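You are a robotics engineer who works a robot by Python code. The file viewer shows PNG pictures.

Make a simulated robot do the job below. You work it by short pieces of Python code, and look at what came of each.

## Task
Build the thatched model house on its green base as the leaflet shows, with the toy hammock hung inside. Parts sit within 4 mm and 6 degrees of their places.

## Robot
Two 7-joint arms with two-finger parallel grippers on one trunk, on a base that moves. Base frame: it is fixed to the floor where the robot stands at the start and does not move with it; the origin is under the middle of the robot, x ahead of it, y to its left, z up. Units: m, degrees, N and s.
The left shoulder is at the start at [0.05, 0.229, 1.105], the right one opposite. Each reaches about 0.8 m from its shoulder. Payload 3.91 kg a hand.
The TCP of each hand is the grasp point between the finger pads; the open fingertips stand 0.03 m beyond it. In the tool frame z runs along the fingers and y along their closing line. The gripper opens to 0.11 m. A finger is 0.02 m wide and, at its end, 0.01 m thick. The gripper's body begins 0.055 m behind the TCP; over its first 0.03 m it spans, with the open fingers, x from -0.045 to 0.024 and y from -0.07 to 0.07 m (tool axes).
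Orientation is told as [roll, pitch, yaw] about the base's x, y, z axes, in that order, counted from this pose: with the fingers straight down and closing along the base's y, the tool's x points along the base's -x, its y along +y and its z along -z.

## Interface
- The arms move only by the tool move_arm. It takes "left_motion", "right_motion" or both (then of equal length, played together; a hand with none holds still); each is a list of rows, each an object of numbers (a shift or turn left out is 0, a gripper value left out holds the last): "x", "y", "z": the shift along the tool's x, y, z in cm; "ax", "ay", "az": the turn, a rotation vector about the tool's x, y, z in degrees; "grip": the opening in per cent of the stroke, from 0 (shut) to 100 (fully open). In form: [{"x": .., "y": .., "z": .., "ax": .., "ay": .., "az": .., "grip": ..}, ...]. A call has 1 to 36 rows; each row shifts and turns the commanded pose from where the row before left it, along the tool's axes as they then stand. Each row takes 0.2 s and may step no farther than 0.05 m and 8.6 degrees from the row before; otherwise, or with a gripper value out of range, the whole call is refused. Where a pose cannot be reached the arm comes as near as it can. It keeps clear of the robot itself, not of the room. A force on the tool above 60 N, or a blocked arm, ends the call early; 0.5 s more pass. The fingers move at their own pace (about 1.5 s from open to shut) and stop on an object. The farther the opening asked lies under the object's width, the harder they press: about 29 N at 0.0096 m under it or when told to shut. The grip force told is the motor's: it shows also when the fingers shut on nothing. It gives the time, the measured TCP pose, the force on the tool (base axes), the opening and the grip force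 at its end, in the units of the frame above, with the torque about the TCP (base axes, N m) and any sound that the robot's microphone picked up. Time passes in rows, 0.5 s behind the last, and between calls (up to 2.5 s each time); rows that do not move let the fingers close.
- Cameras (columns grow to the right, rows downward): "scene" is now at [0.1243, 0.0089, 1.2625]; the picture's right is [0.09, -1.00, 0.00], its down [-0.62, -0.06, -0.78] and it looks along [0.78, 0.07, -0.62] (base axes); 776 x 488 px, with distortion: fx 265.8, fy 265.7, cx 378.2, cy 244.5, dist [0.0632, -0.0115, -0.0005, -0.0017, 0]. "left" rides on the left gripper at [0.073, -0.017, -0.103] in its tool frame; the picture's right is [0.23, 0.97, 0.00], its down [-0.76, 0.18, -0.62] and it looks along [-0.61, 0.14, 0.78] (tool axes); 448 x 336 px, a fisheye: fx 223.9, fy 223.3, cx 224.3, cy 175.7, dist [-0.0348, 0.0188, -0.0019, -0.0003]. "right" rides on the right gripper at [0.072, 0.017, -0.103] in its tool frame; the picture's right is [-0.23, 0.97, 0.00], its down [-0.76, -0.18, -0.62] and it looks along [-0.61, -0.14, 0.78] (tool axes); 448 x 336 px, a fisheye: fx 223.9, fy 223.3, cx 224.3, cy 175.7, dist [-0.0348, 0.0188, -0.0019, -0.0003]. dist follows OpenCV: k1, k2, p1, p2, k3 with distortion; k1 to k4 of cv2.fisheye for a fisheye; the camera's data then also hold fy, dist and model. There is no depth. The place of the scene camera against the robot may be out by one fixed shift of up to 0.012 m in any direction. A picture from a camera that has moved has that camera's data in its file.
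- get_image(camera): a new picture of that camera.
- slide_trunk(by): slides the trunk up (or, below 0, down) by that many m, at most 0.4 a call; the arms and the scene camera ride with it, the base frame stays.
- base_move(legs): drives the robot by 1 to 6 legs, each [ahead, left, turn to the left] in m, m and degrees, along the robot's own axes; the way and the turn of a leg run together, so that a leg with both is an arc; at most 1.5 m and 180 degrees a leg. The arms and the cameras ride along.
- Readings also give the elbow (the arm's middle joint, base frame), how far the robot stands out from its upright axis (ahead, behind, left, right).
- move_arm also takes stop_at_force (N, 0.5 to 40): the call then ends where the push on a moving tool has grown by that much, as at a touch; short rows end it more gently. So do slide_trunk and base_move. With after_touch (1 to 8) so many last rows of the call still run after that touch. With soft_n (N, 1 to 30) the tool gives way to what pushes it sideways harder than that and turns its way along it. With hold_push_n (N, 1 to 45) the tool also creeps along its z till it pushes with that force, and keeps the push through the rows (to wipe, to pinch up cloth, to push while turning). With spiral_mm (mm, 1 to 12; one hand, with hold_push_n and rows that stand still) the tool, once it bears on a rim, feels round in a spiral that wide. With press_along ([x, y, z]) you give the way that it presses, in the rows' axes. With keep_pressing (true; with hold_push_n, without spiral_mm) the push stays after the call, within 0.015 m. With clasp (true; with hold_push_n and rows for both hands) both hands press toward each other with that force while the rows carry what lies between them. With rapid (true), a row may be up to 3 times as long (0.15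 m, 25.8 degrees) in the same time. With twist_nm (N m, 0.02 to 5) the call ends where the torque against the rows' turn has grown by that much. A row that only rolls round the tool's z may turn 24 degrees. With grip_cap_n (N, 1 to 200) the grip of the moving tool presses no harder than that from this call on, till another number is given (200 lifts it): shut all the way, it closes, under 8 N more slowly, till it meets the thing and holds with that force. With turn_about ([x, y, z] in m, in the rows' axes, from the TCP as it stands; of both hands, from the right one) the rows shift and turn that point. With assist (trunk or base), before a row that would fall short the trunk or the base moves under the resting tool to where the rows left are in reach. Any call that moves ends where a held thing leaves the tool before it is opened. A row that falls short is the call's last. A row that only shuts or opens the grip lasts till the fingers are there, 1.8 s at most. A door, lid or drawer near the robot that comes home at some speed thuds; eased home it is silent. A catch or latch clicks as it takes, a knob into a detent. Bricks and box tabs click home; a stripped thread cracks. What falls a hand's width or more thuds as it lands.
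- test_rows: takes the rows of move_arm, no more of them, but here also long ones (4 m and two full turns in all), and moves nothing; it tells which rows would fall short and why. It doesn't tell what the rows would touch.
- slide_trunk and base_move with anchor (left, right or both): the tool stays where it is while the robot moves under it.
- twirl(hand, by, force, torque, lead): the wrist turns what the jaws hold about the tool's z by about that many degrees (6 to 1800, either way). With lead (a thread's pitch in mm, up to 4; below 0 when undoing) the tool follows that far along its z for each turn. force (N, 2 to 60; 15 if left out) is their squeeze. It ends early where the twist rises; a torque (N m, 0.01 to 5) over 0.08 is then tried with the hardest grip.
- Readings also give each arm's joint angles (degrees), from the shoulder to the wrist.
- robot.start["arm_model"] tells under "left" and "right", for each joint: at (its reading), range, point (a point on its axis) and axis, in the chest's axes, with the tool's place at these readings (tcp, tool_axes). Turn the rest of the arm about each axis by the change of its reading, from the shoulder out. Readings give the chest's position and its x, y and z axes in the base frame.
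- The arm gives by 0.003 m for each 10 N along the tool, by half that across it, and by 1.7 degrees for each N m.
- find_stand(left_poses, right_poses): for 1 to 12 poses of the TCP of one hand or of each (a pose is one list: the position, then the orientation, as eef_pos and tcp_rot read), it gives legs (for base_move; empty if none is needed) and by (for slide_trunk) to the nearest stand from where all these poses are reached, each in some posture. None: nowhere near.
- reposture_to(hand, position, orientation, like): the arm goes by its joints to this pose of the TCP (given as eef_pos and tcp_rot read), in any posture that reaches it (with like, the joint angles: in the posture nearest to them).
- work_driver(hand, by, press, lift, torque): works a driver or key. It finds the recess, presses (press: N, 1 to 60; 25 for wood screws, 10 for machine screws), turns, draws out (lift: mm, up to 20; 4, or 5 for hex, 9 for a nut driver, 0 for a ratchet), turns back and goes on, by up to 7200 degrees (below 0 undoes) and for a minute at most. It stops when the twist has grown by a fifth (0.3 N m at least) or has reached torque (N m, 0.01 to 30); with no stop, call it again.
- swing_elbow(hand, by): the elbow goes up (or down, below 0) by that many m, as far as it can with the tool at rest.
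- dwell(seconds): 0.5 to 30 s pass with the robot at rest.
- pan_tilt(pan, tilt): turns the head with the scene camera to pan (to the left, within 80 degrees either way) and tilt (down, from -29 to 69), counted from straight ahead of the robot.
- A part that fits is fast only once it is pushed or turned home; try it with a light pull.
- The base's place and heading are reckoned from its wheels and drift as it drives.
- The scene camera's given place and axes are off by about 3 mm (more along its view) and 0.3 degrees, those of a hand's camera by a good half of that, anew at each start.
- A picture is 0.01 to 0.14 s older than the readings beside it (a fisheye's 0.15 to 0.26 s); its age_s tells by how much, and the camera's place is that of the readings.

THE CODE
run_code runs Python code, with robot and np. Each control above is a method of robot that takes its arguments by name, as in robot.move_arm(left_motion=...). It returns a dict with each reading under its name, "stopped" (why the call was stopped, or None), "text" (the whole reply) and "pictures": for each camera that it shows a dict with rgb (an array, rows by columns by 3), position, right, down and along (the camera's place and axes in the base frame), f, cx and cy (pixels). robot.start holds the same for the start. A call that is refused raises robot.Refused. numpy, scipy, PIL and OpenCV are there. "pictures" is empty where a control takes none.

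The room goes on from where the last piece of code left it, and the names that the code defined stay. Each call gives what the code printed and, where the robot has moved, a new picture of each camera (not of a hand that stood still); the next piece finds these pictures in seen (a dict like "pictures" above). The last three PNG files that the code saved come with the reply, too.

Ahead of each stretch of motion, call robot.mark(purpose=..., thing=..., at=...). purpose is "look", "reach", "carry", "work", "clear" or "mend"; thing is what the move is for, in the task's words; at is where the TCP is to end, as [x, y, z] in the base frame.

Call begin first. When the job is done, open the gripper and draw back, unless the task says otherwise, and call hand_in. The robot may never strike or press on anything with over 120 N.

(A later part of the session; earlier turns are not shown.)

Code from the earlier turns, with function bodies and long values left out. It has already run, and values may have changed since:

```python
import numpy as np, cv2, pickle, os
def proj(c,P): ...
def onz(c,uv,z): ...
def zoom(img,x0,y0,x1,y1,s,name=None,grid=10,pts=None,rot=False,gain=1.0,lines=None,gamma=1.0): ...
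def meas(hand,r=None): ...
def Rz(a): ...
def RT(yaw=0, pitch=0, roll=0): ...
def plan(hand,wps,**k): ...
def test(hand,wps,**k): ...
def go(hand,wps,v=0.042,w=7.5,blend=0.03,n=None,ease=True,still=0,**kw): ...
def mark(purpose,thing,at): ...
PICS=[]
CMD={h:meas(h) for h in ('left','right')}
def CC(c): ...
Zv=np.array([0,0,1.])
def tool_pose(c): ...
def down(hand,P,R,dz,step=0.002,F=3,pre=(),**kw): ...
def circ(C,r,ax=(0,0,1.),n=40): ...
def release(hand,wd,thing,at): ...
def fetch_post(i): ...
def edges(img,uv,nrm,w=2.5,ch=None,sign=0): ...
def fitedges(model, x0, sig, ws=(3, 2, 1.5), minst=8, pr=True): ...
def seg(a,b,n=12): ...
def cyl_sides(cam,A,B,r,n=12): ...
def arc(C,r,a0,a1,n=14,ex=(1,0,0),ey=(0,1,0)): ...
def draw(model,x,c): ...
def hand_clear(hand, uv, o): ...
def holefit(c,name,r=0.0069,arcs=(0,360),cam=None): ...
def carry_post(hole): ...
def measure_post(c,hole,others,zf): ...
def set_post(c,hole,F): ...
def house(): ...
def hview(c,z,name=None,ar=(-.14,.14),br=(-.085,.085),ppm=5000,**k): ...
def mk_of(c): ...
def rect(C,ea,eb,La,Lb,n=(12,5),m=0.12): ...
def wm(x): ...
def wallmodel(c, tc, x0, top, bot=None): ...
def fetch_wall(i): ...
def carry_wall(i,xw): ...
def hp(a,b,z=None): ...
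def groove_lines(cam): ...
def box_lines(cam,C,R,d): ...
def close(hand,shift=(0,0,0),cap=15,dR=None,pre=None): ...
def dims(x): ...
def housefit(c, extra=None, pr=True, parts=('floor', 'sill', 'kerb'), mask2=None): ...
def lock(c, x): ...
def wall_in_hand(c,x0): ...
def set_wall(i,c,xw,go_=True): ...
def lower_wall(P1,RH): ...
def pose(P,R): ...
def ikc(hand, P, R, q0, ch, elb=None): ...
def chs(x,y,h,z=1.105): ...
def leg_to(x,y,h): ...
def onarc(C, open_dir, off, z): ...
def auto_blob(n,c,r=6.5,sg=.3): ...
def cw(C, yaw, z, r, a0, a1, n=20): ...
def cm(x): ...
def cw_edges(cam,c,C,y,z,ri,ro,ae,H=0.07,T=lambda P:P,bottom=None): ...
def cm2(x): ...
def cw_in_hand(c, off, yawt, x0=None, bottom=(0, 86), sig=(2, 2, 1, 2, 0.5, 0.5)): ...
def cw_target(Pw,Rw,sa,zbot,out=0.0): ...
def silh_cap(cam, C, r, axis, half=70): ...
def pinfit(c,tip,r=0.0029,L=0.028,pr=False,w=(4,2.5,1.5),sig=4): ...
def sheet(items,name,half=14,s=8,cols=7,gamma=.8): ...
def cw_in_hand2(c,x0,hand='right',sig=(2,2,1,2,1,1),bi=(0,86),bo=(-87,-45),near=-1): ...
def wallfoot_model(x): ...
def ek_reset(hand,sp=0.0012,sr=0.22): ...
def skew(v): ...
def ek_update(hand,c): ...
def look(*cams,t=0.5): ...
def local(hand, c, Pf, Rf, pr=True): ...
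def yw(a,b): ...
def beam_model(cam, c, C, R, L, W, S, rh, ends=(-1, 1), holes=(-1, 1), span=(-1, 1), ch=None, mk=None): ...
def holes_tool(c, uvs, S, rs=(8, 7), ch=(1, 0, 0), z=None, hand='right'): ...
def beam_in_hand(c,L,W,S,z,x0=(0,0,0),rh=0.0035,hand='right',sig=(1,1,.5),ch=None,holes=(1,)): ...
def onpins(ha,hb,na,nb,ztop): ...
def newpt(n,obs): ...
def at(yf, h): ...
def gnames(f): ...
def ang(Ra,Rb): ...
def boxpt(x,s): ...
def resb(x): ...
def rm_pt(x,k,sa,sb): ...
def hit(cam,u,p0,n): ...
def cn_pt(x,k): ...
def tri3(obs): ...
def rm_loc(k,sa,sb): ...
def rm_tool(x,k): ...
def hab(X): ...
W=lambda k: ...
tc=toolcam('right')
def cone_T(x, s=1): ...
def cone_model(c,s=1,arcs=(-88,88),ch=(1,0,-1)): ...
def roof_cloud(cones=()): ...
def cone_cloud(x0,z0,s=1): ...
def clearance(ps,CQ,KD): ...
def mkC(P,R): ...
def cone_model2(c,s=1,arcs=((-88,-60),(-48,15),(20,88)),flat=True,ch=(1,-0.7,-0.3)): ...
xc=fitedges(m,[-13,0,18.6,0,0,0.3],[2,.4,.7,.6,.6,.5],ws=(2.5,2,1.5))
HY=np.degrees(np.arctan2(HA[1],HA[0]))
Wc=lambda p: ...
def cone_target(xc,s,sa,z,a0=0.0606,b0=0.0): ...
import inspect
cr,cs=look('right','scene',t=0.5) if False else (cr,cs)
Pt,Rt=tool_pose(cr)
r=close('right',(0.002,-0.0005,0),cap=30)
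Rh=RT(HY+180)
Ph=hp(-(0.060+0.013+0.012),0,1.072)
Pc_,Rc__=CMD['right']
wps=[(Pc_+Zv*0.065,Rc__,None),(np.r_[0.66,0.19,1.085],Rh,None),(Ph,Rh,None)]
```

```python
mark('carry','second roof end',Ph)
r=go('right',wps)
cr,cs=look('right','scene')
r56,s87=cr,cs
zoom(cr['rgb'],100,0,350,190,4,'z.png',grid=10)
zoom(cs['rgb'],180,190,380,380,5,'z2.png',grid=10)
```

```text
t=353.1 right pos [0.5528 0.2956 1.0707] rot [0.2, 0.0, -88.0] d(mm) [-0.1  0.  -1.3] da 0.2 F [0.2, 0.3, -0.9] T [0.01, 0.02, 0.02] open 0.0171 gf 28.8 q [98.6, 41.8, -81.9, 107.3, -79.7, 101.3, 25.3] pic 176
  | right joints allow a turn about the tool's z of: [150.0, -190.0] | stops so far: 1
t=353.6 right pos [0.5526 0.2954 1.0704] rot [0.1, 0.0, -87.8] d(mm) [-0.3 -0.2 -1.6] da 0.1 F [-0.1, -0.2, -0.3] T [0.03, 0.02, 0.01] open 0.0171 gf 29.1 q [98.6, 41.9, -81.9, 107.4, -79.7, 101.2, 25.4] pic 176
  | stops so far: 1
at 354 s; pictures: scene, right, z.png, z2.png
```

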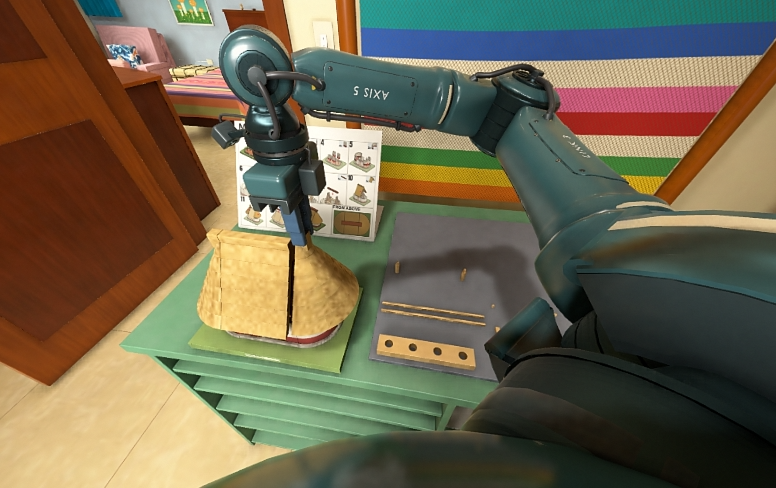

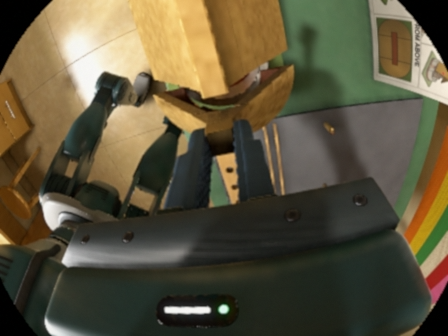

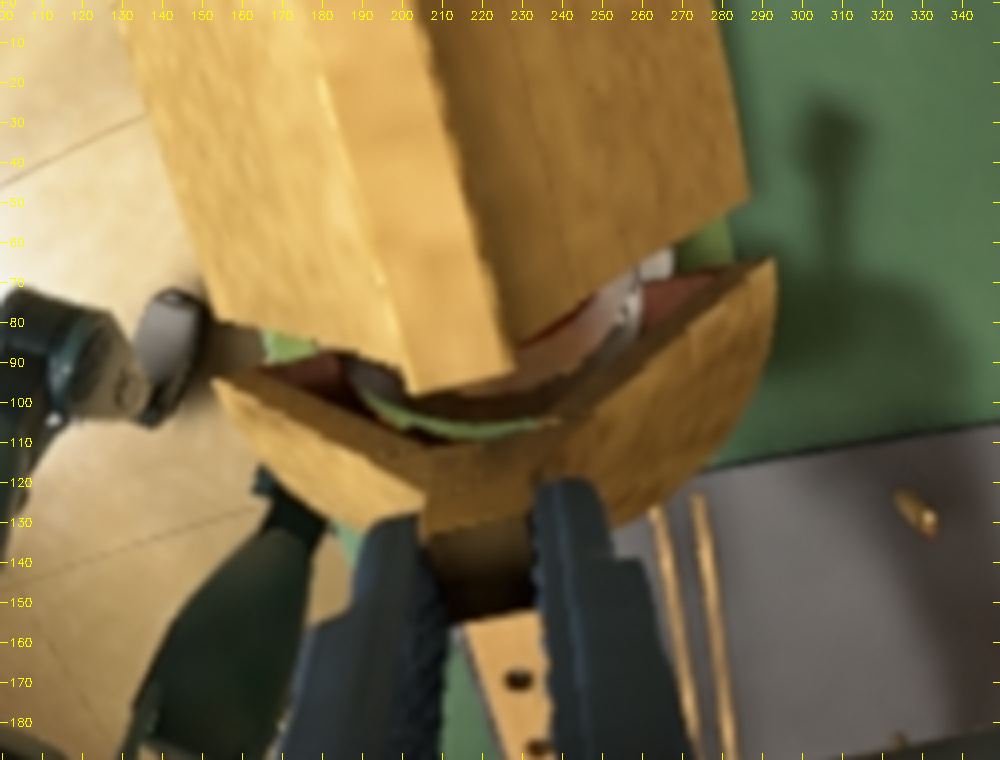

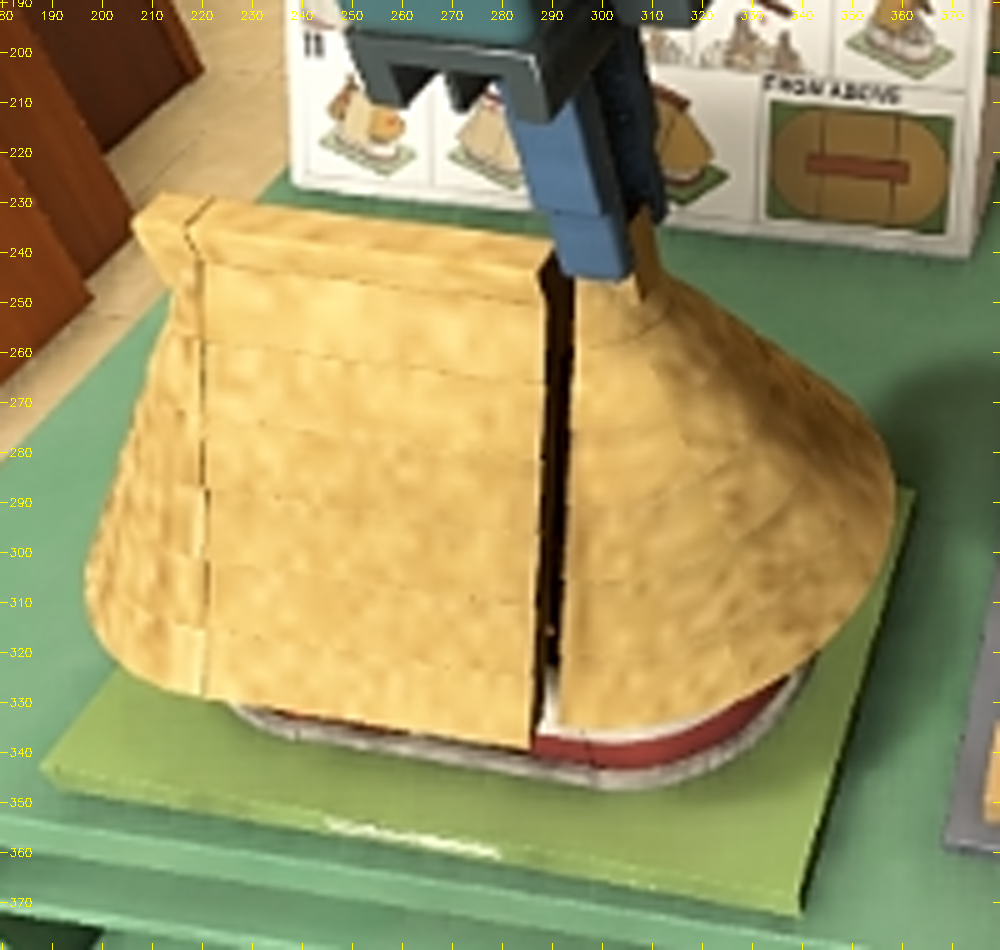

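```python
Pt,Rt=tool_pose(cr)
print(Pt,hab(Pt))
for k in ('top','junc','eave'):
    for sb in (-1,1):
        X=W((k,-1,sb)); print(k,sb,hab(X),np.round(proj(cr,X),1), np.round(proj(cs,X),1))
pts=[proj(cr,W((k,-1,sb))) for k in ('top','junc','eave') for sb in (-1,1)]
xc=np.array([13.4,0,19.2,0,0,0.])
T_,_=cone_T(xc,-1)
cp=[T_(p) for p in ([0,-.0893,.1468],[0,.0893,.1468],[0,-.009,0],[0,.009,0],[.018,-.009,0],[.018,.009,0])]
pts+= [proj(tc,p) for p in cp]
print([np.round(p,1) for p in pts[6:]])
zoom(cr['rgb'],140,35,305,165,6,'z.png',grid=10,pts=[np.ravel(p) for p in pts])
```

```text
[0.5515 0.2956 1.0703] [ -84.9   -1.4 1070.3]
top -1 [ -59.8   -8.  1031.2] [[206.6 104.2]] [[286.7 243.6]]
top 1 [ -59.8    8.  1031.2] [[230.1  99. ]] [[291.  237.1]]
junc -1 [ -59.8   -8.  1017.7] [[207.9  97.9]] [[288.7 249.9]]
junc 1 [ -59.8    8.  1017.7] [[229.6  93.1]] [[292.9 243.4]]
eave -1 [-59.8 -89.8 884.4] [[155.5  82.5]] [[285.  339.4]]
eave 1 [-59.8  89.8 884.4] [[289.5  53.1]] [[321.3 264.1]]
[array([[292.1,  62.1]]), array([[151.9,  92.7]]), array([[231.3, 123. ]]), array([[202.4, 129.1]]), array([[237.2, 147.7]]), array([[210. , 153.1]])]
at 354 s; pictures: z.png
```

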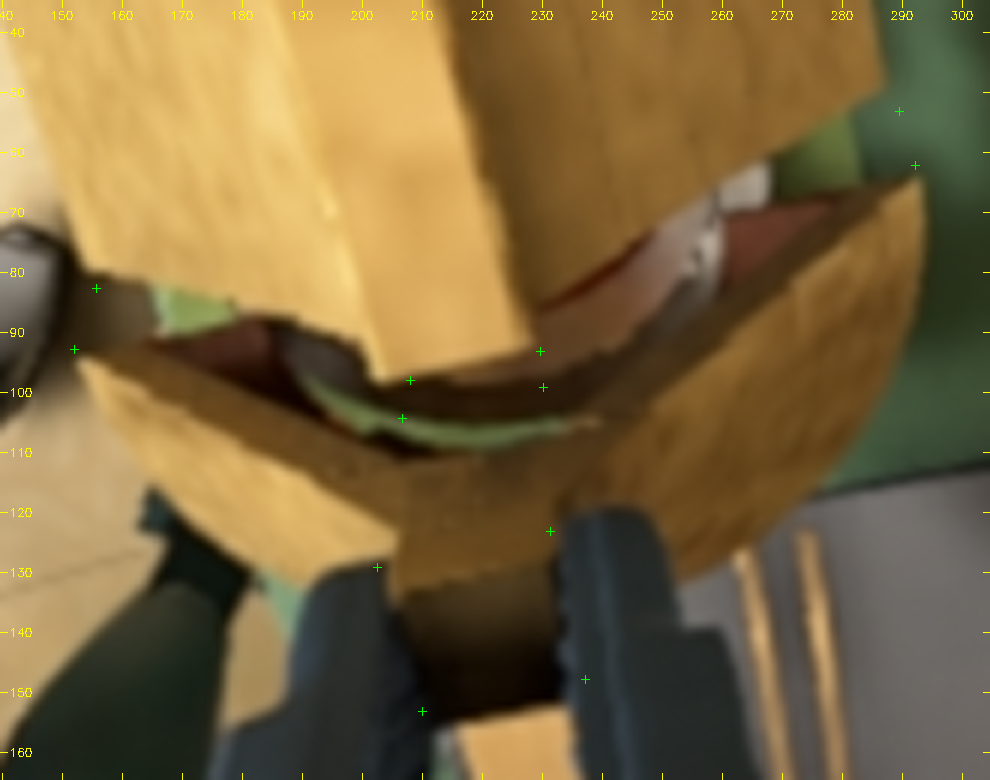

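```python
mk=mk_of(cr); im=cr['rgb']
def roofm(x):
    T_,_=cone_T(x,1); o=dict(mask=mk); out=[]
    out.append((tc,im,T_(seg([0,-.006,0],[0,.006,0],8)),dict(o,wt=1.5)))
    out.append((tc,im,T_(seg([.003,.008,0],[.06,.008,0],20)),dict(o)))
    for sb in(-1,1):
        out.append((tc,im,T_(seg([.004,sb*.0898,.1468],[.10,sb*.0898,.1468],25)),dict(o)))
        out.append((tc,im,T_(seg([0,sb*(.008+.0818*.15),.0135+.1333*.15],[0,sb*(.008+.0818*.95),.0135+.1333*.95],25)),dict(o)))
    return out
xr=fitedges(roofm,np.array([29.5,-1.5,39.2,0,0,0.]),[3,3,1,0.4,0.4,1.5])
print(xr)
def conem(x):
    T_,_=cone_T(x,-1); o=dict(mask=mk); out=[]; rr=.0893
    out.append((tc,im,T_(arc([0,0,.1468],rr,-87,-48,16)),o)); out.append((tc,im,T_(arc([0,0,.1468],rr,52,87,16)),o))
    out.append((tc,im,T_(seg([0,-.006,0],[0,.006,0],8)),dict(o,wt=1.)))
    out.append((tc,im,T_(seg([.018,-.005,0],[.018,.003,0],8)),dict(o,wt=1.)))
    for sb in(-1,1): out.append((tc,im,T_(seg([0,sb*(.008+(rr-.008)*.95),.0135+.1333*.95],[0,sb*.016,.0265],25)),dict(o,wt=.7)))
    return out
xc=fitedges(conem,np.array([12.0,0.6,19.2,0,0,0.]),[2,1,0.7,0.7,0.7,1.5])
print(xc)
try:
    ln=draw(roofm,xr,tc)+draw(conem,xc,tc)
    zoom(im,125,0,305,165,5.5,'z.png',grid=10,lines=ln)
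except Exception as e: print('err',e)
```

```text
fit [25.79  1.26 41.47 -0.03  0.39 -0.28] +- [0.12 0.09 0.3  0.04 0.07 0.11] res [(8, -0.0), (15, -0.0), (23, -0.1), (25, 0.1), (15, 0.1), (25, 0.1)]
[25.7908  1.2611 41.4673 -0.0331  0.3879 -0.285 ]
fit [10.89  0.43 18.32 -0.01 -0.32  0.09] +- [0.23 0.34 0.42 0.11 0.09 0.2 ] res [(16, 0.1), (16, 0.3), (7, 0.4), (7, -0.4), (25, -0.1), (25, 0.2)]
[10.8871  0.4288 18.3243 -0.0058 -0.3248  0.0883]
at 354 s; pictures: z.png
```

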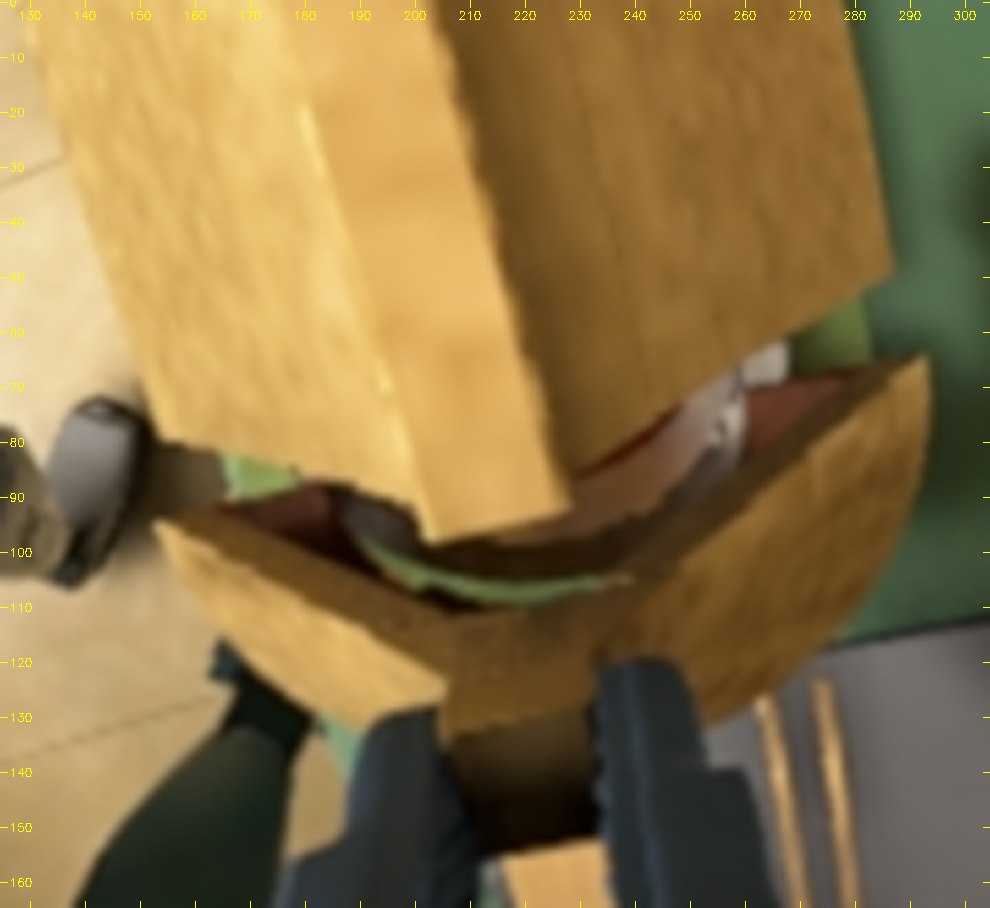

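```python
pts=[]
for m,x in((roofm,xr),(conem,xc)):
    for e in m(x): pts+=list(proj(tc,e[2])[::2])
zoom(im,125,0,305,165,5.5,'z.png',grid=10,pts=pts)
print({k:(v if k!='rgb' else None) for k,v in tc.items()})
print({k:(v if k!='rgb' else None) for k,v in cr.items()})
print(CC)
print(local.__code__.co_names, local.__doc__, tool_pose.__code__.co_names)
```

```text
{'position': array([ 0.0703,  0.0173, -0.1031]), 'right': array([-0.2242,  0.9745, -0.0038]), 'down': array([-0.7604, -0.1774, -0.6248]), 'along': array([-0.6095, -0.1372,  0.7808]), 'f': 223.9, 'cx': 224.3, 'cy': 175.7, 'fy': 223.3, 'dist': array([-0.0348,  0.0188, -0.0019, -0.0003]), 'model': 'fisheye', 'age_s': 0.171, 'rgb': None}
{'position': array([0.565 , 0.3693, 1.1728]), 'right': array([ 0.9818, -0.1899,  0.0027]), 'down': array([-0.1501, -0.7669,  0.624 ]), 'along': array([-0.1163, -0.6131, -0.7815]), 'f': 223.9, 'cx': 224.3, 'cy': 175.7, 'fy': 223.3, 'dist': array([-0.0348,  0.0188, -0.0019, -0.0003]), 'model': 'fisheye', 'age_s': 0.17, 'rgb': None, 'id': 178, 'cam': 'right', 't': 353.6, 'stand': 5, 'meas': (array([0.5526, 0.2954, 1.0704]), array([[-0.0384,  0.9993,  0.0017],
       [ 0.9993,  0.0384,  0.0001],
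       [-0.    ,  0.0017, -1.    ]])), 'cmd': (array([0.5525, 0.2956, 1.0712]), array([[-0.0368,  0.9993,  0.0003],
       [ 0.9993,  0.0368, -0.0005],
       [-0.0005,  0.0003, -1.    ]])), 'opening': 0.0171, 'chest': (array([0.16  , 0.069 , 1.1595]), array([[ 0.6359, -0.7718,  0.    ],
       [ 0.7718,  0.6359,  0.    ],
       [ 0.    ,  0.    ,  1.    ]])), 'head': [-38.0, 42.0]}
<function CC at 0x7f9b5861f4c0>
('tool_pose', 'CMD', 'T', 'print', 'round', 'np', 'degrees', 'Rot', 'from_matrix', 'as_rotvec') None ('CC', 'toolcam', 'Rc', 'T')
at 354 s; pictures: z.png
```

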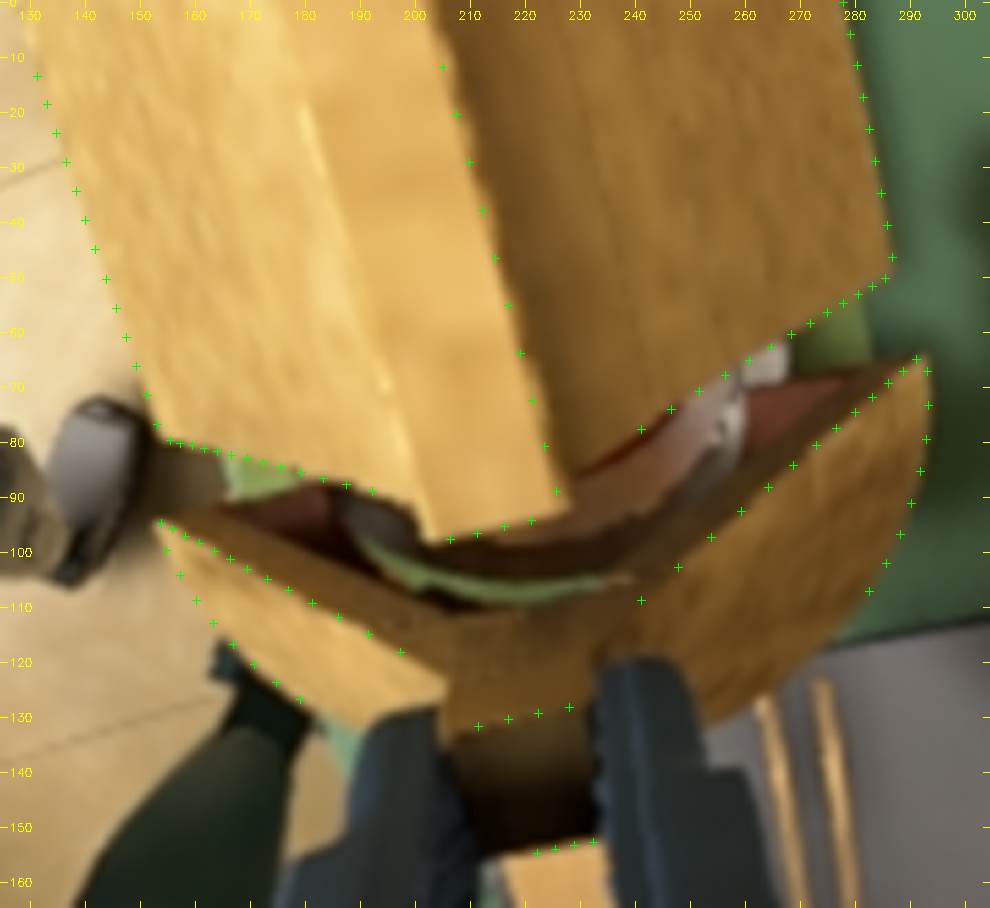

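```python
Tr,Rr=cone_T(xr,1); Tc_,Rc2=cone_T(xc,-1)
dR=Rr@(Rc2@Rz(180)).T
tgt=Tr([-0.0007,0,-0.012]); dP=tgt-dR@Tc_([0,0,0])
from scipy.spatial.transform import Rotation as Rot
print(dP*1e3,np.degrees(Rot.from_matrix(dR).as_rotvec()))
Pc_,Rc__=CMD['right']; Pq=Pc_+Rc__@dP; Rq=Rc__@dR
print(Pq,hab(Pq))
mark('carry','second roof end',Pq-Zv*0.012)
pre=[(Pc_+(Pq-Pc_)*np.array([f,f,g]),Rq,None) for f,g in((0.35,0.15),(0.7,0.4),(0.93,0.7),(1,1))]
r=down('right',Pq,Rq,0.021,step=0.003,F=3,pre=pre)
cr,cs=look('right','scene')
r57,s88=cr,cs
zoom(cr['rgb'],100,0,350,190,4,'z.png',grid=10)
zoom(cs['rgb'],180,190,380,380,5,'z2.png',grid=10)
```

```text
[14.0997  0.8878 11.1603] [-0.0388  0.0631 -0.373 ]
[0.5529 0.3097 1.06  ] [ -70.9    0.5 1060. ]
t=356.0 right pos [0.5531 0.309  1.0497] rot [0.1, 0.0, -87.8] d(mm) [0. 0. 0.] da 0.0 F [0.5, -0.1, 0.2] T [0.03, -0.02, -0.01] open 0.0171 gf 28.8 q [96.3, 39.9, -83.2, 105.4, -82.5, 99.1, 24.7] pic 178
STOPPED stopped in row 9 (right hand): the force on the tool changed by as much as was asked; the commanded pose now lies on the row's line, as far along as the tool got
  | right joints allow a turn about the tool's z of: [150.0, -190.0] | stops so far: 1 | stopped in row 9 (right hand): the force on the tool changed by as much as was asked; the commanded pose now lies on the row's line, as far along as the tool got
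t=356.5 right pos [0.5531 0.3091 1.0497] rot [0.1, 0.0, -87.8] d(mm) [ 0.2 -0.6  0. ] da 0.3 F [0.2, 0.0, 0.6] T [0.05, 0.01, 0.0] open 0.0171 gf 29.1 q [96.3, 39.9, -83.3, 105.4, -82.5, 99.1, 24.7] pic 178
  | stops so far: 1
at 356 s; pictures: scene, right, z.png, z2.png
```

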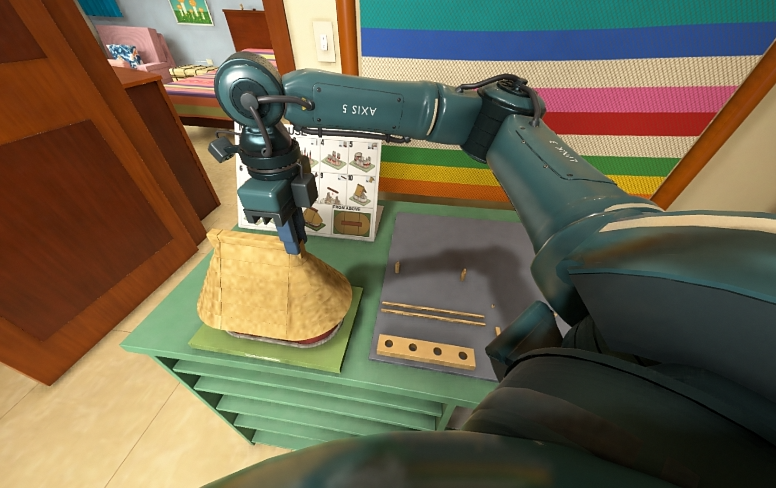

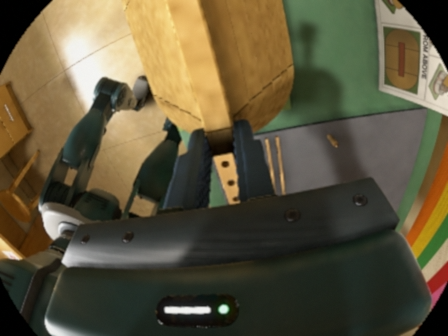

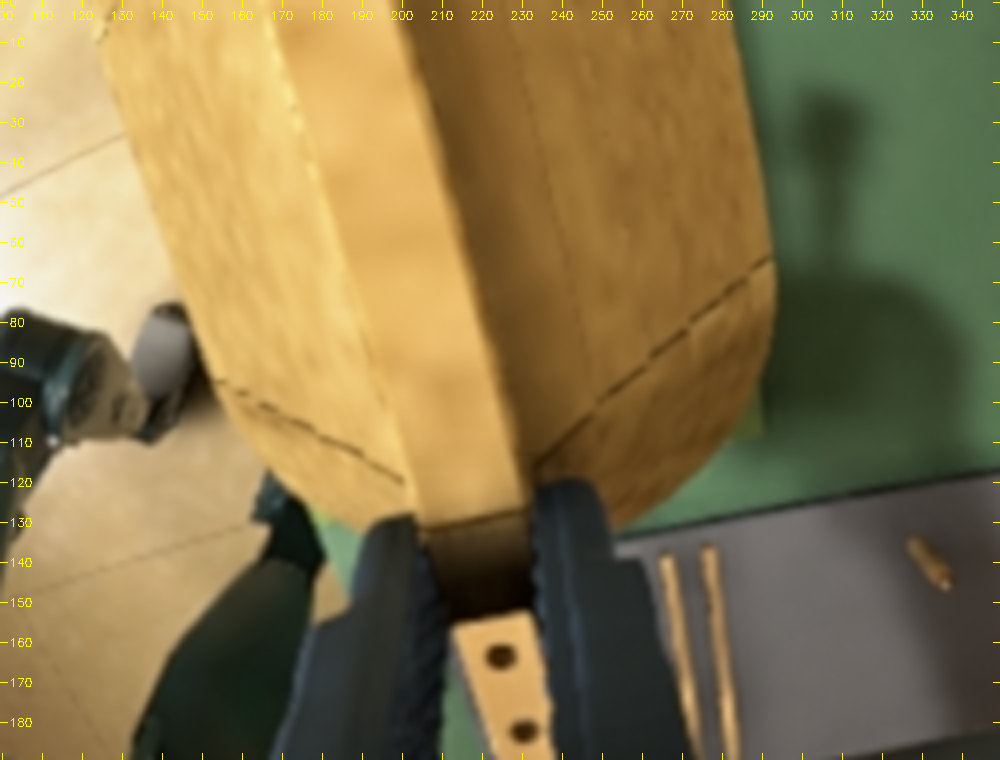

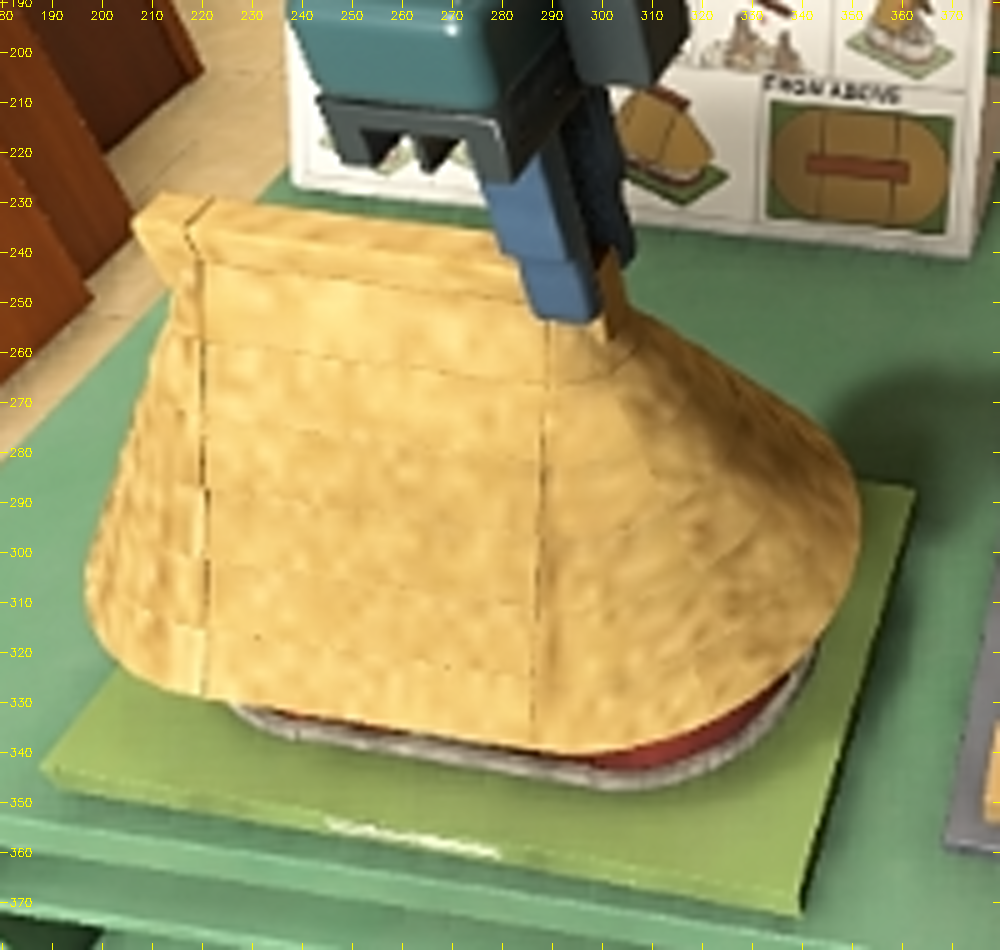

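```python
Xc=np.array([0.785,-0.29,0.82])
cand=[]
it=PICS.items() if isinstance(PICS,dict) else enumerate(PICS)
for k,c in it:
    try:
        cc=CC(c); uv=proj(cc,Xc)[0]; d=Xc-cc['position']
        if d@cc['along']>0 and 10<uv[0]<c['rgb'].shape[1]-10 and 10<uv[1]<c['rgb'].shape[0]-10:
            x,y=int(uv[0]),int(uv[1]); p=c['rgb'][max(0,y-8):y+9,max(0,x-8):x+9].reshape(-1,3).astype(float)
            red=((p[:,0]>1.6*p[:,1])&(p[:,0]>70)).mean()
            if red>0.08: cand.append((k,c['cam'],c.get('stand'),c.get('t'),uv.round(),round(np.linalg.norm(d),3),round(red,2)))
    except Exception as e: pass
for x in cand: print(x)
```

```text
(0, 'scene', 0, 0.0, array([506., 230.]), np.float64(0.85), np.float64(0.53))
(2, 'left', 0, 0.0, array([ 38., 179.]), np.float64(0.794), np.float64(0.55))
(3, 'scene', 1, 1.6, array([517., 252.]), np.float64(0.777), np.float64(0.66))
(4, 'left', 1, 1.6, array([ 29., 154.]), np.float64(0.742), np.float64(0.57))
(5, 'right', 1, 1.6, array([195., 208.]), np.float64(0.63), np.float64(0.44))
(7, 'scene', 1, 4.4, array([517., 253.]), np.float64(0.777), np.float64(0.64))
(11, 'scene', 1, 11.8, array([517., 253.]), np.float64(0.776), np.float64(0.65))
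(13, 'scene', 1, 14.1, array([517., 253.]), np.float64(0.776), np.float64(0.65))
(15, 'scene', 1, 15.7, array([517., 253.]), np.float64(0.776), np.float64(0.66))
(17, 'scene', 1, 18.4, array([517., 253.]), np.float64(0.776), np.float64(0.66))
(19, 'scene', 1, 20.1, array([517., 252.]), np.float64(0.775), np.float64(0.66))
(21, 'scene', 1, 22.9, array([517., 252.]), np.float64(0.775), np.float64(0.66))
(23, 'scene', 1, 25.6, array([517., 252.]), np.float64(0.776), np.float64(0.65))
(25, 'scene', 1, 25.6, array([517., 252.]), np.float64(0.776), np.float64(0.65))
(27, 'scene', 1, 26.1, array([517., 252.]), np.float64(0.776), np.float64(0.66))
(29, 'scene', 1, 27.9, array([517., 252.]), np.float64(0.776), np.float64(0.66))
(31, 'scene', 1, 32.7, array([518., 251.]), np.float64(0.774), np.float64(0.66))
(33, 'scene', 1, 36.4, array([518., 251.]), np.float64(0.774), np.float64(0.66))
(37, 'scene', 1, 44.8, array([518., 251.]), np.float64(0.774), np.float64(0.66))
(39, 'scene', 1, 49.6, array([517., 252.]), np.float64(0.776), np.float64(0.66))
(41, 'scene', 1, 56.4, array([517., 252.]), np.float64(0.775), np.float64(0.66))
(43, 'scene', 1, 61.2, array([517., 252.]), np.float64(0.776), np.float64(0.65))
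(45, 'scene', 1, 63.3, array([517., 252.]), np.float64(0.776), np.float64(0.65))
(47, 'scene', 1, 69.9, array([517., 253.]), np.float64(0.777), np.float64(0.66))
(49, 'scene', 1, 74.8, array([517., 252.]), np.float64(0.775), np.float64(0.67))
(51, 'scene', 1, 81.3, array([517., 252.]), np.float64(0.775), np.float64(0.66))
(53, 'scene', 1, 85.5, array([517., 252.]), np.float64(0.776), np.float64(0.66))
(55, 'scene', 1, 88.2, array([517., 252.]), np.float64(0.776), np.float64(0.65))
(57, 'scene', 1, 92.3, array([518., 251.]), np.float64(0.773), np.float64(0.65))
(59, 'scene', 1, 97.8, array([517., 252.]), np.float64(0.776), np.float64(0.65))
(61, 'scene', 1, 103.9, array([517., 254.]), np.float64(0.779), np.float64(0.65))
(63, 'scene', 1, 109.0, array([517., 254.]), np.float64(0.779), np.float64(0.65))
(65, 'scene', 1, 115.3, array([517., 254.]), np.float64(0.779), np.float64(0.64))
(67, 'scene', 1, 120.7, array([516., 255.]), np.float64(0.781), np.float64(0.65))
(69, 'scene', 1, 123.2, array([516., 255.]), np.float64(0.781), np.float64(0.65))
(70, 'right', 1, 123.2, array([196., 207.]), np.float64(0.631), np.float64(0.44))
(72, 'scene', 1, 126.1, array([517., 253.]), np.float64(0.776), np.float64(0.65))
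(73, 'right', 2, 134.7, array([ 37., 110.]), np.float64(0.658), np.float64(0.61))
(74, 'scene', 2, 134.7, array([520., 249.]), np.float64(0.728), np.float64(0.76))
(88, 'right', 3, 162.5, array([228., 197.]), np.float64(0.308), np.float64(0.69))
(98, 'scene', 4, 177.5, array([487., 239.]), np.float64(0.811), np.float64(0.67))
(100, 'scene', 4, 180.2, array([487., 239.]), np.float64(0.811), np.float64(0.68))
(102, 'scene', 4, 182.4, array([487., 239.]), np.float64(0.811), np.float64(0.67))
(107, 'right', 4, 198.9, array([ 26., 198.]), np.float64(0.359), np.float64(0.86))
(108, 'scene', 4, 198.9, array([488., 238.]), np.float64(0.81), np.float64(0.68))
(109, 'right', 4, 201.4, array([ 13., 218.]), np.float64(0.346), np.float64(0.83))
(110, 'scene', 4, 201.4, array([488., 237.]), np.float64(0.809), np.float64(0.68))
(116, 'scene', 4, 217.4, array([487., 239.]), np.float64(0.811), np.float64(0.68))
(118, 'scene', 4, 220.2, array([487., 239.]), np.float64(0.811), np.float64(0.68))
(120, 'scene', 4, 222.4, array([487., 239.]), np.float64(0.811), np.float64(0.67))
(125, 'right', 4, 237.9, array([392.,  96.]), np.float64(0.211), np.float64(1.0))
(126, 'scene', 4, 237.9, array([488., 238.]), np.float64(0.81), np.float64(0.67))
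(127, 'right', 4, 241.8, array([392., 103.]), np.float64(0.194), np.float64(1.0))
(128, 'scene', 4, 241.8, array([488., 238.]), np.float64(0.81), np.float64(0.68))
(129, 'right', 4, 246.2, array([408., 121.]), np.float64(0.206), np.float64(1.0))
(130, 'scene', 4, 246.2, array([488., 238.]), np.float64(0.81), np.float64(0.66))
(131, 'right', 4, 247.6, array([415., 121.]), np.float64(0.212), np.float64(1.0))
(132, 'scene', 4, 247.6, array([488., 238.]), np.float64(0.81), np.float64(0.59))
(133, 'right', 4, 249.4, array([413., 141.]), np.float64(0.208), np.float64(1.0))
(134, 'scene', 4, 249.4, array([488., 238.]), np.float64(0.81), np.float64(0.4))
(140, 'scene', 4, 263.5, array([487., 239.]), np.float64(0.811), np.float64(0.67))
(141, 'right', 4, 269.4, array([ 25., 227.]), np.float64(0.831), np.float64(0.42))
(143, 'right', 4, 272.5, array([ 19., 232.]), np.float64(0.837), np.float64(0.42))
(145, 'right', 4, 278.5, array([344., 182.]), np.float64(0.226), np.float64(0.49))
(147, 'right', 4, 284.1, array([ 37., 226.]), np.float64(0.748), np.float64(0.42))
(149, 'right', 4, 287.3, array([ 32., 232.]), np.float64(0.753), np.float64(0.44))
(152, 'scene', 4, 295.0, array([487., 238.]), np.float64(0.811), np.float64(0.67))
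(154, 'scene', 4, 297.2, array([487., 239.]), np.float64(0.811), np.float64(0.67))
(159, 'scene', 4, 309.4, array([487., 238.]), np.float64(0.81), np.float64(0.68))
at 356 s; pictures: none, as the robot has not moved
```

```python
from PIL import Image, ImageDraw
def crop(k,w=60,s=5,X=Xc):
    c=PICS[k]; uv=proj(CC(c),X)[0]; x0,y0=int(uv[0]-w),int(uv[1]-w)
    im_=Image.fromarray(c['rgb']).crop((x0,y0,x0+2*w,y0+2*w)).resize((500,500),Image.BICUBIC)
    ImageDraw.Draw(im_).text((5,5),f'{k} {x0},{y0} w{2*w}',fill=(255,255,0)); return im_
M=Image.new('RGB',(1500,1000))
for i,(k,w) in enumerate([(88,70),(125,100),(145,100),(107,70),(74,40),(72,40)]): M.paste(crop(k,w),(500*(i%3),500*(i//3)))
M.save('z.png')
M=Image.new('RGB',(1500,1000))
for i,(k,w) in enumerate([(127,100),(129,100),(133,100),(70,40),(159,40),(175,70)]): M.paste(crop(k,w),(500*(i%3),500*(i//3)))
M.save('z2.png')
```

```text
Traceback (most recent call last):
  File "code188", line 7, in <module>
    for i,(k,w) in enumerate([(88,70),(125,100),(145,100),(107,70),(74,40),(72,40)]): M.paste(crop(k,w),(500*(i%3),500*(i//3)))
                                                                                              ~~~~^^^^^
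  File "code188", line 4, in crop
    im_=Image.fromarray(c['rgb']).crop((x0,y0,x0+2*w,y0+2*w)).resize((500,500),Image.BICUBIC)
        ~~~~~~~~~~~~~~~^^^^^^^^^^
TypeError: Cannot handle this data type: (1, 1, 3), <f4
at 356 s; pictures: none, as the robot has not moved
```

```python
def crop(k,w=60,s=5,X=Xc):
    c=PICS[k]; uv=proj(CC(c),X)[0]; x0,y0=int(uv[0]-w),int(uv[1]-w)
    im_=Image.fromarray(np.clip(c['rgb'],0,255).astype(np.uint8)).crop((x0,y0,x0+2*w,y0+2*w)).resize((500,500),Image.BICUBIC)
    ImageDraw.Draw(im_).text((5,5),f'{k} {x0},{y0} w{2*w}',fill=(255,255,0)); return im_
M=Image.new('RGB',(1500,1000))
for i,(k,w) in enumerate([(88,70),(125,100),(145,100),(107,70),(74,40),(72,40)]): M.paste(crop(k,w),(500*(i%3),500*(i//3)))
M.save('z.png')
M=Image.new('RGB',(1500,1000))
for i,(k,w) in enumerate([(127,100),(129,100),(133,100),(70,40),(159,40),(174,70)]): M.paste(crop(k,w),(500*(i%3),500*(i//3)))
M.save('z2.png')
```

```text
at 356 s; pictures: z.png, z2.png
```

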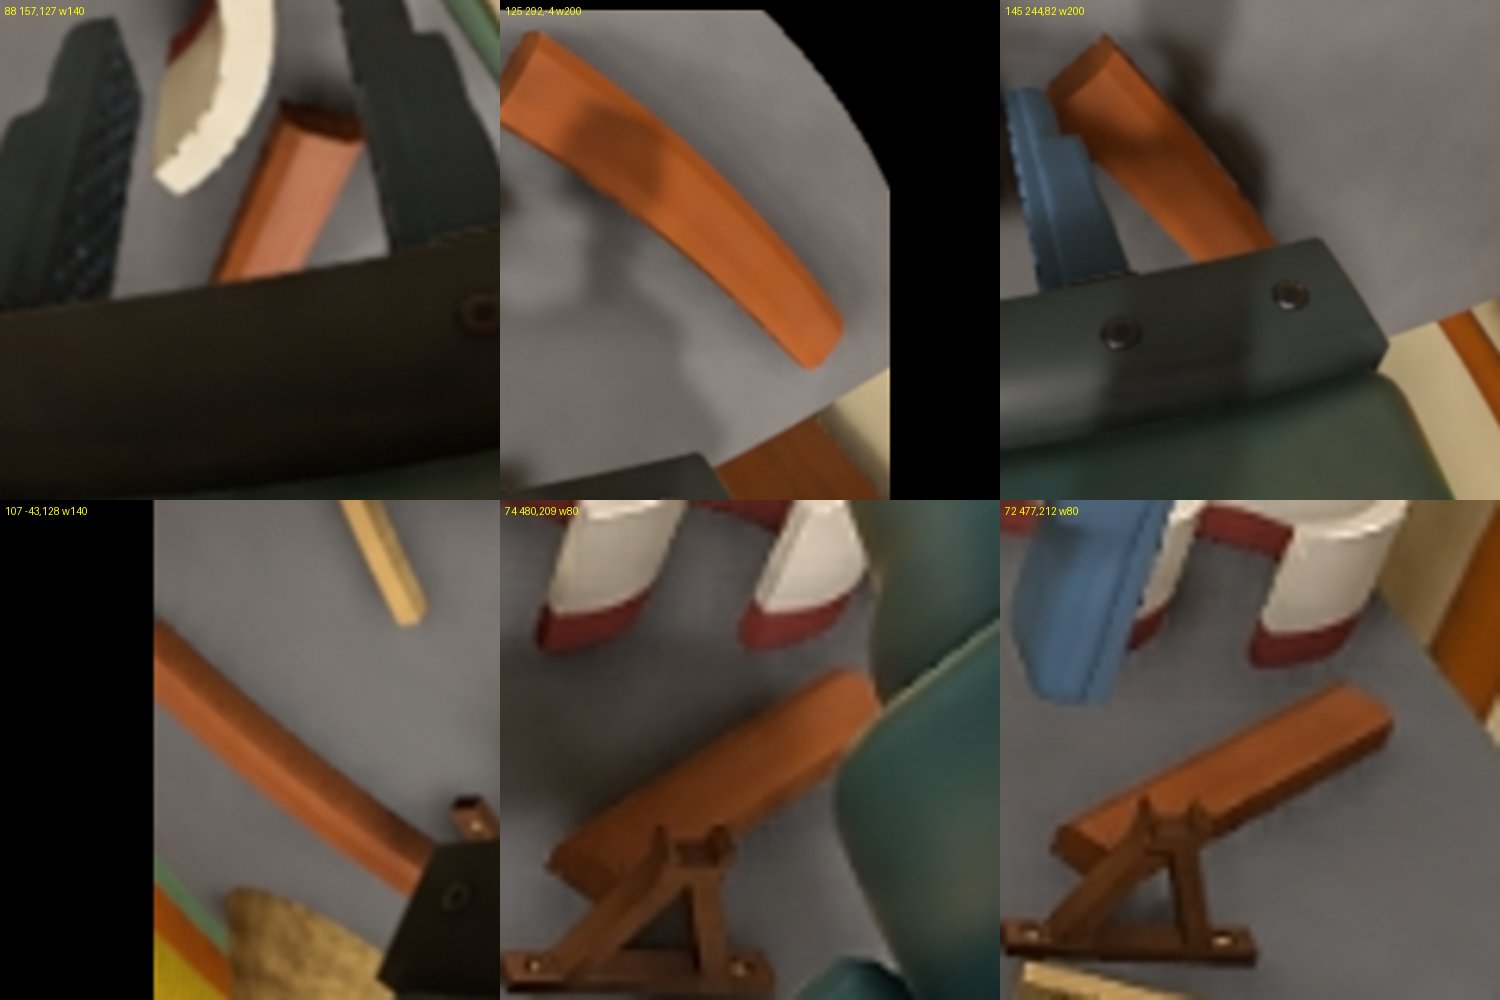

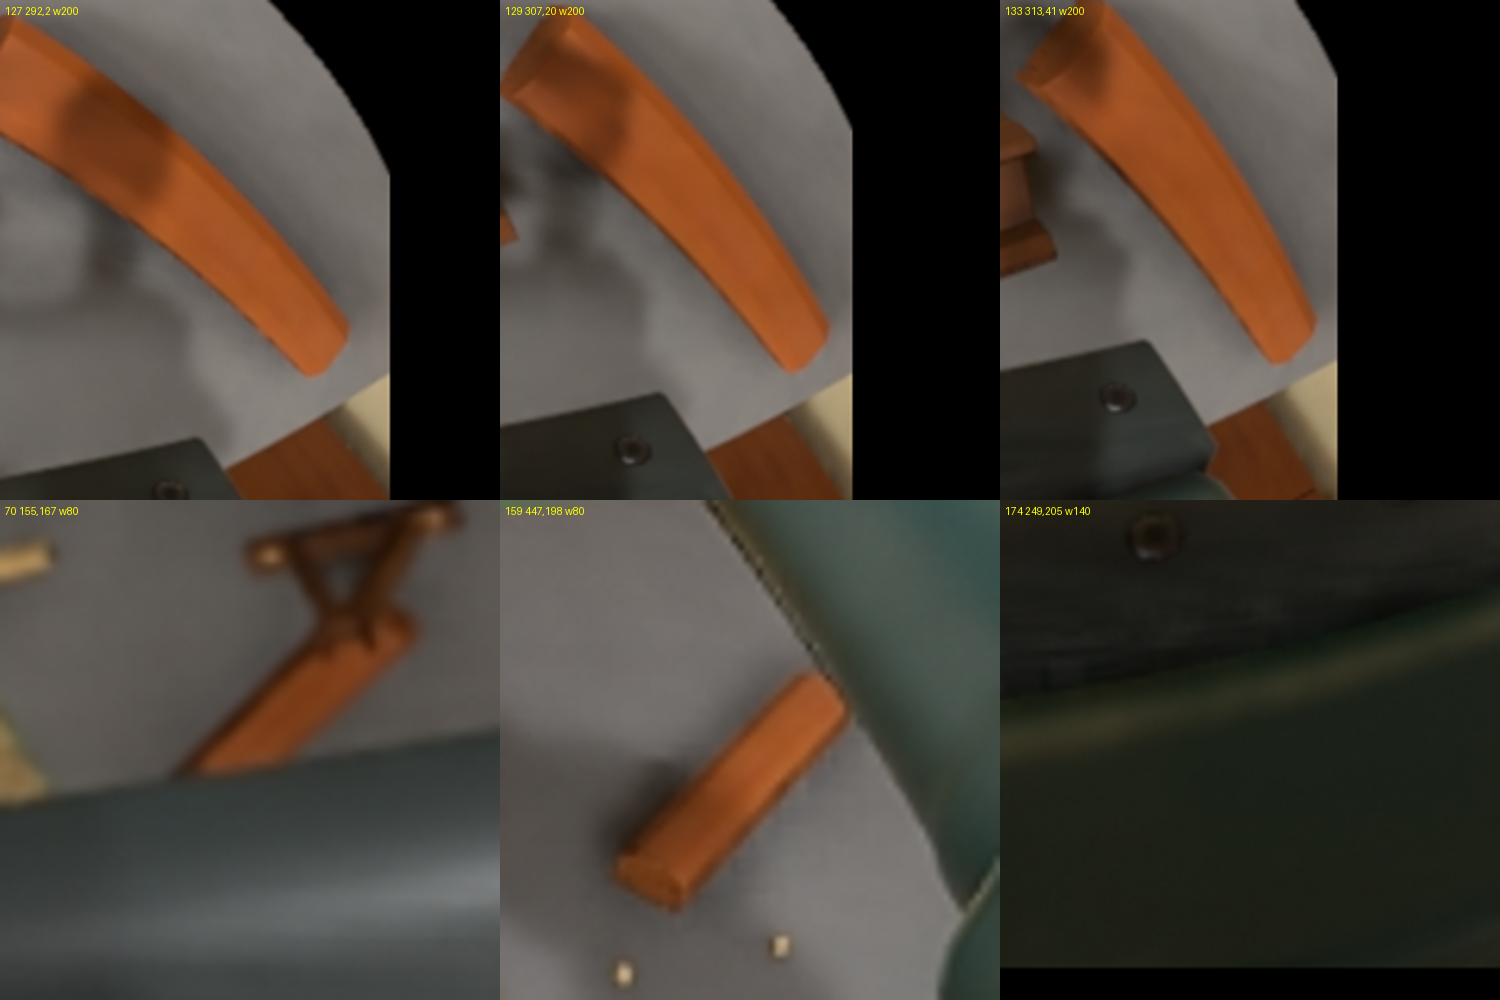

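```python
zoom(PICS[129]['rgb'],295,15,448,180,6,'z.png',grid=10,gamma=0.8)
zoom(PICS[145]['rgb'],255,88,365,195,8,'z2.png',grid=10,gamma=0.8)
zoom(PICS[88]['rgb'],205,145,275,215,12,'z3.png',grid=10,gamma=0.7)
```

```text
at 356 s; pictures: z.png, z2.png, z3.png
```

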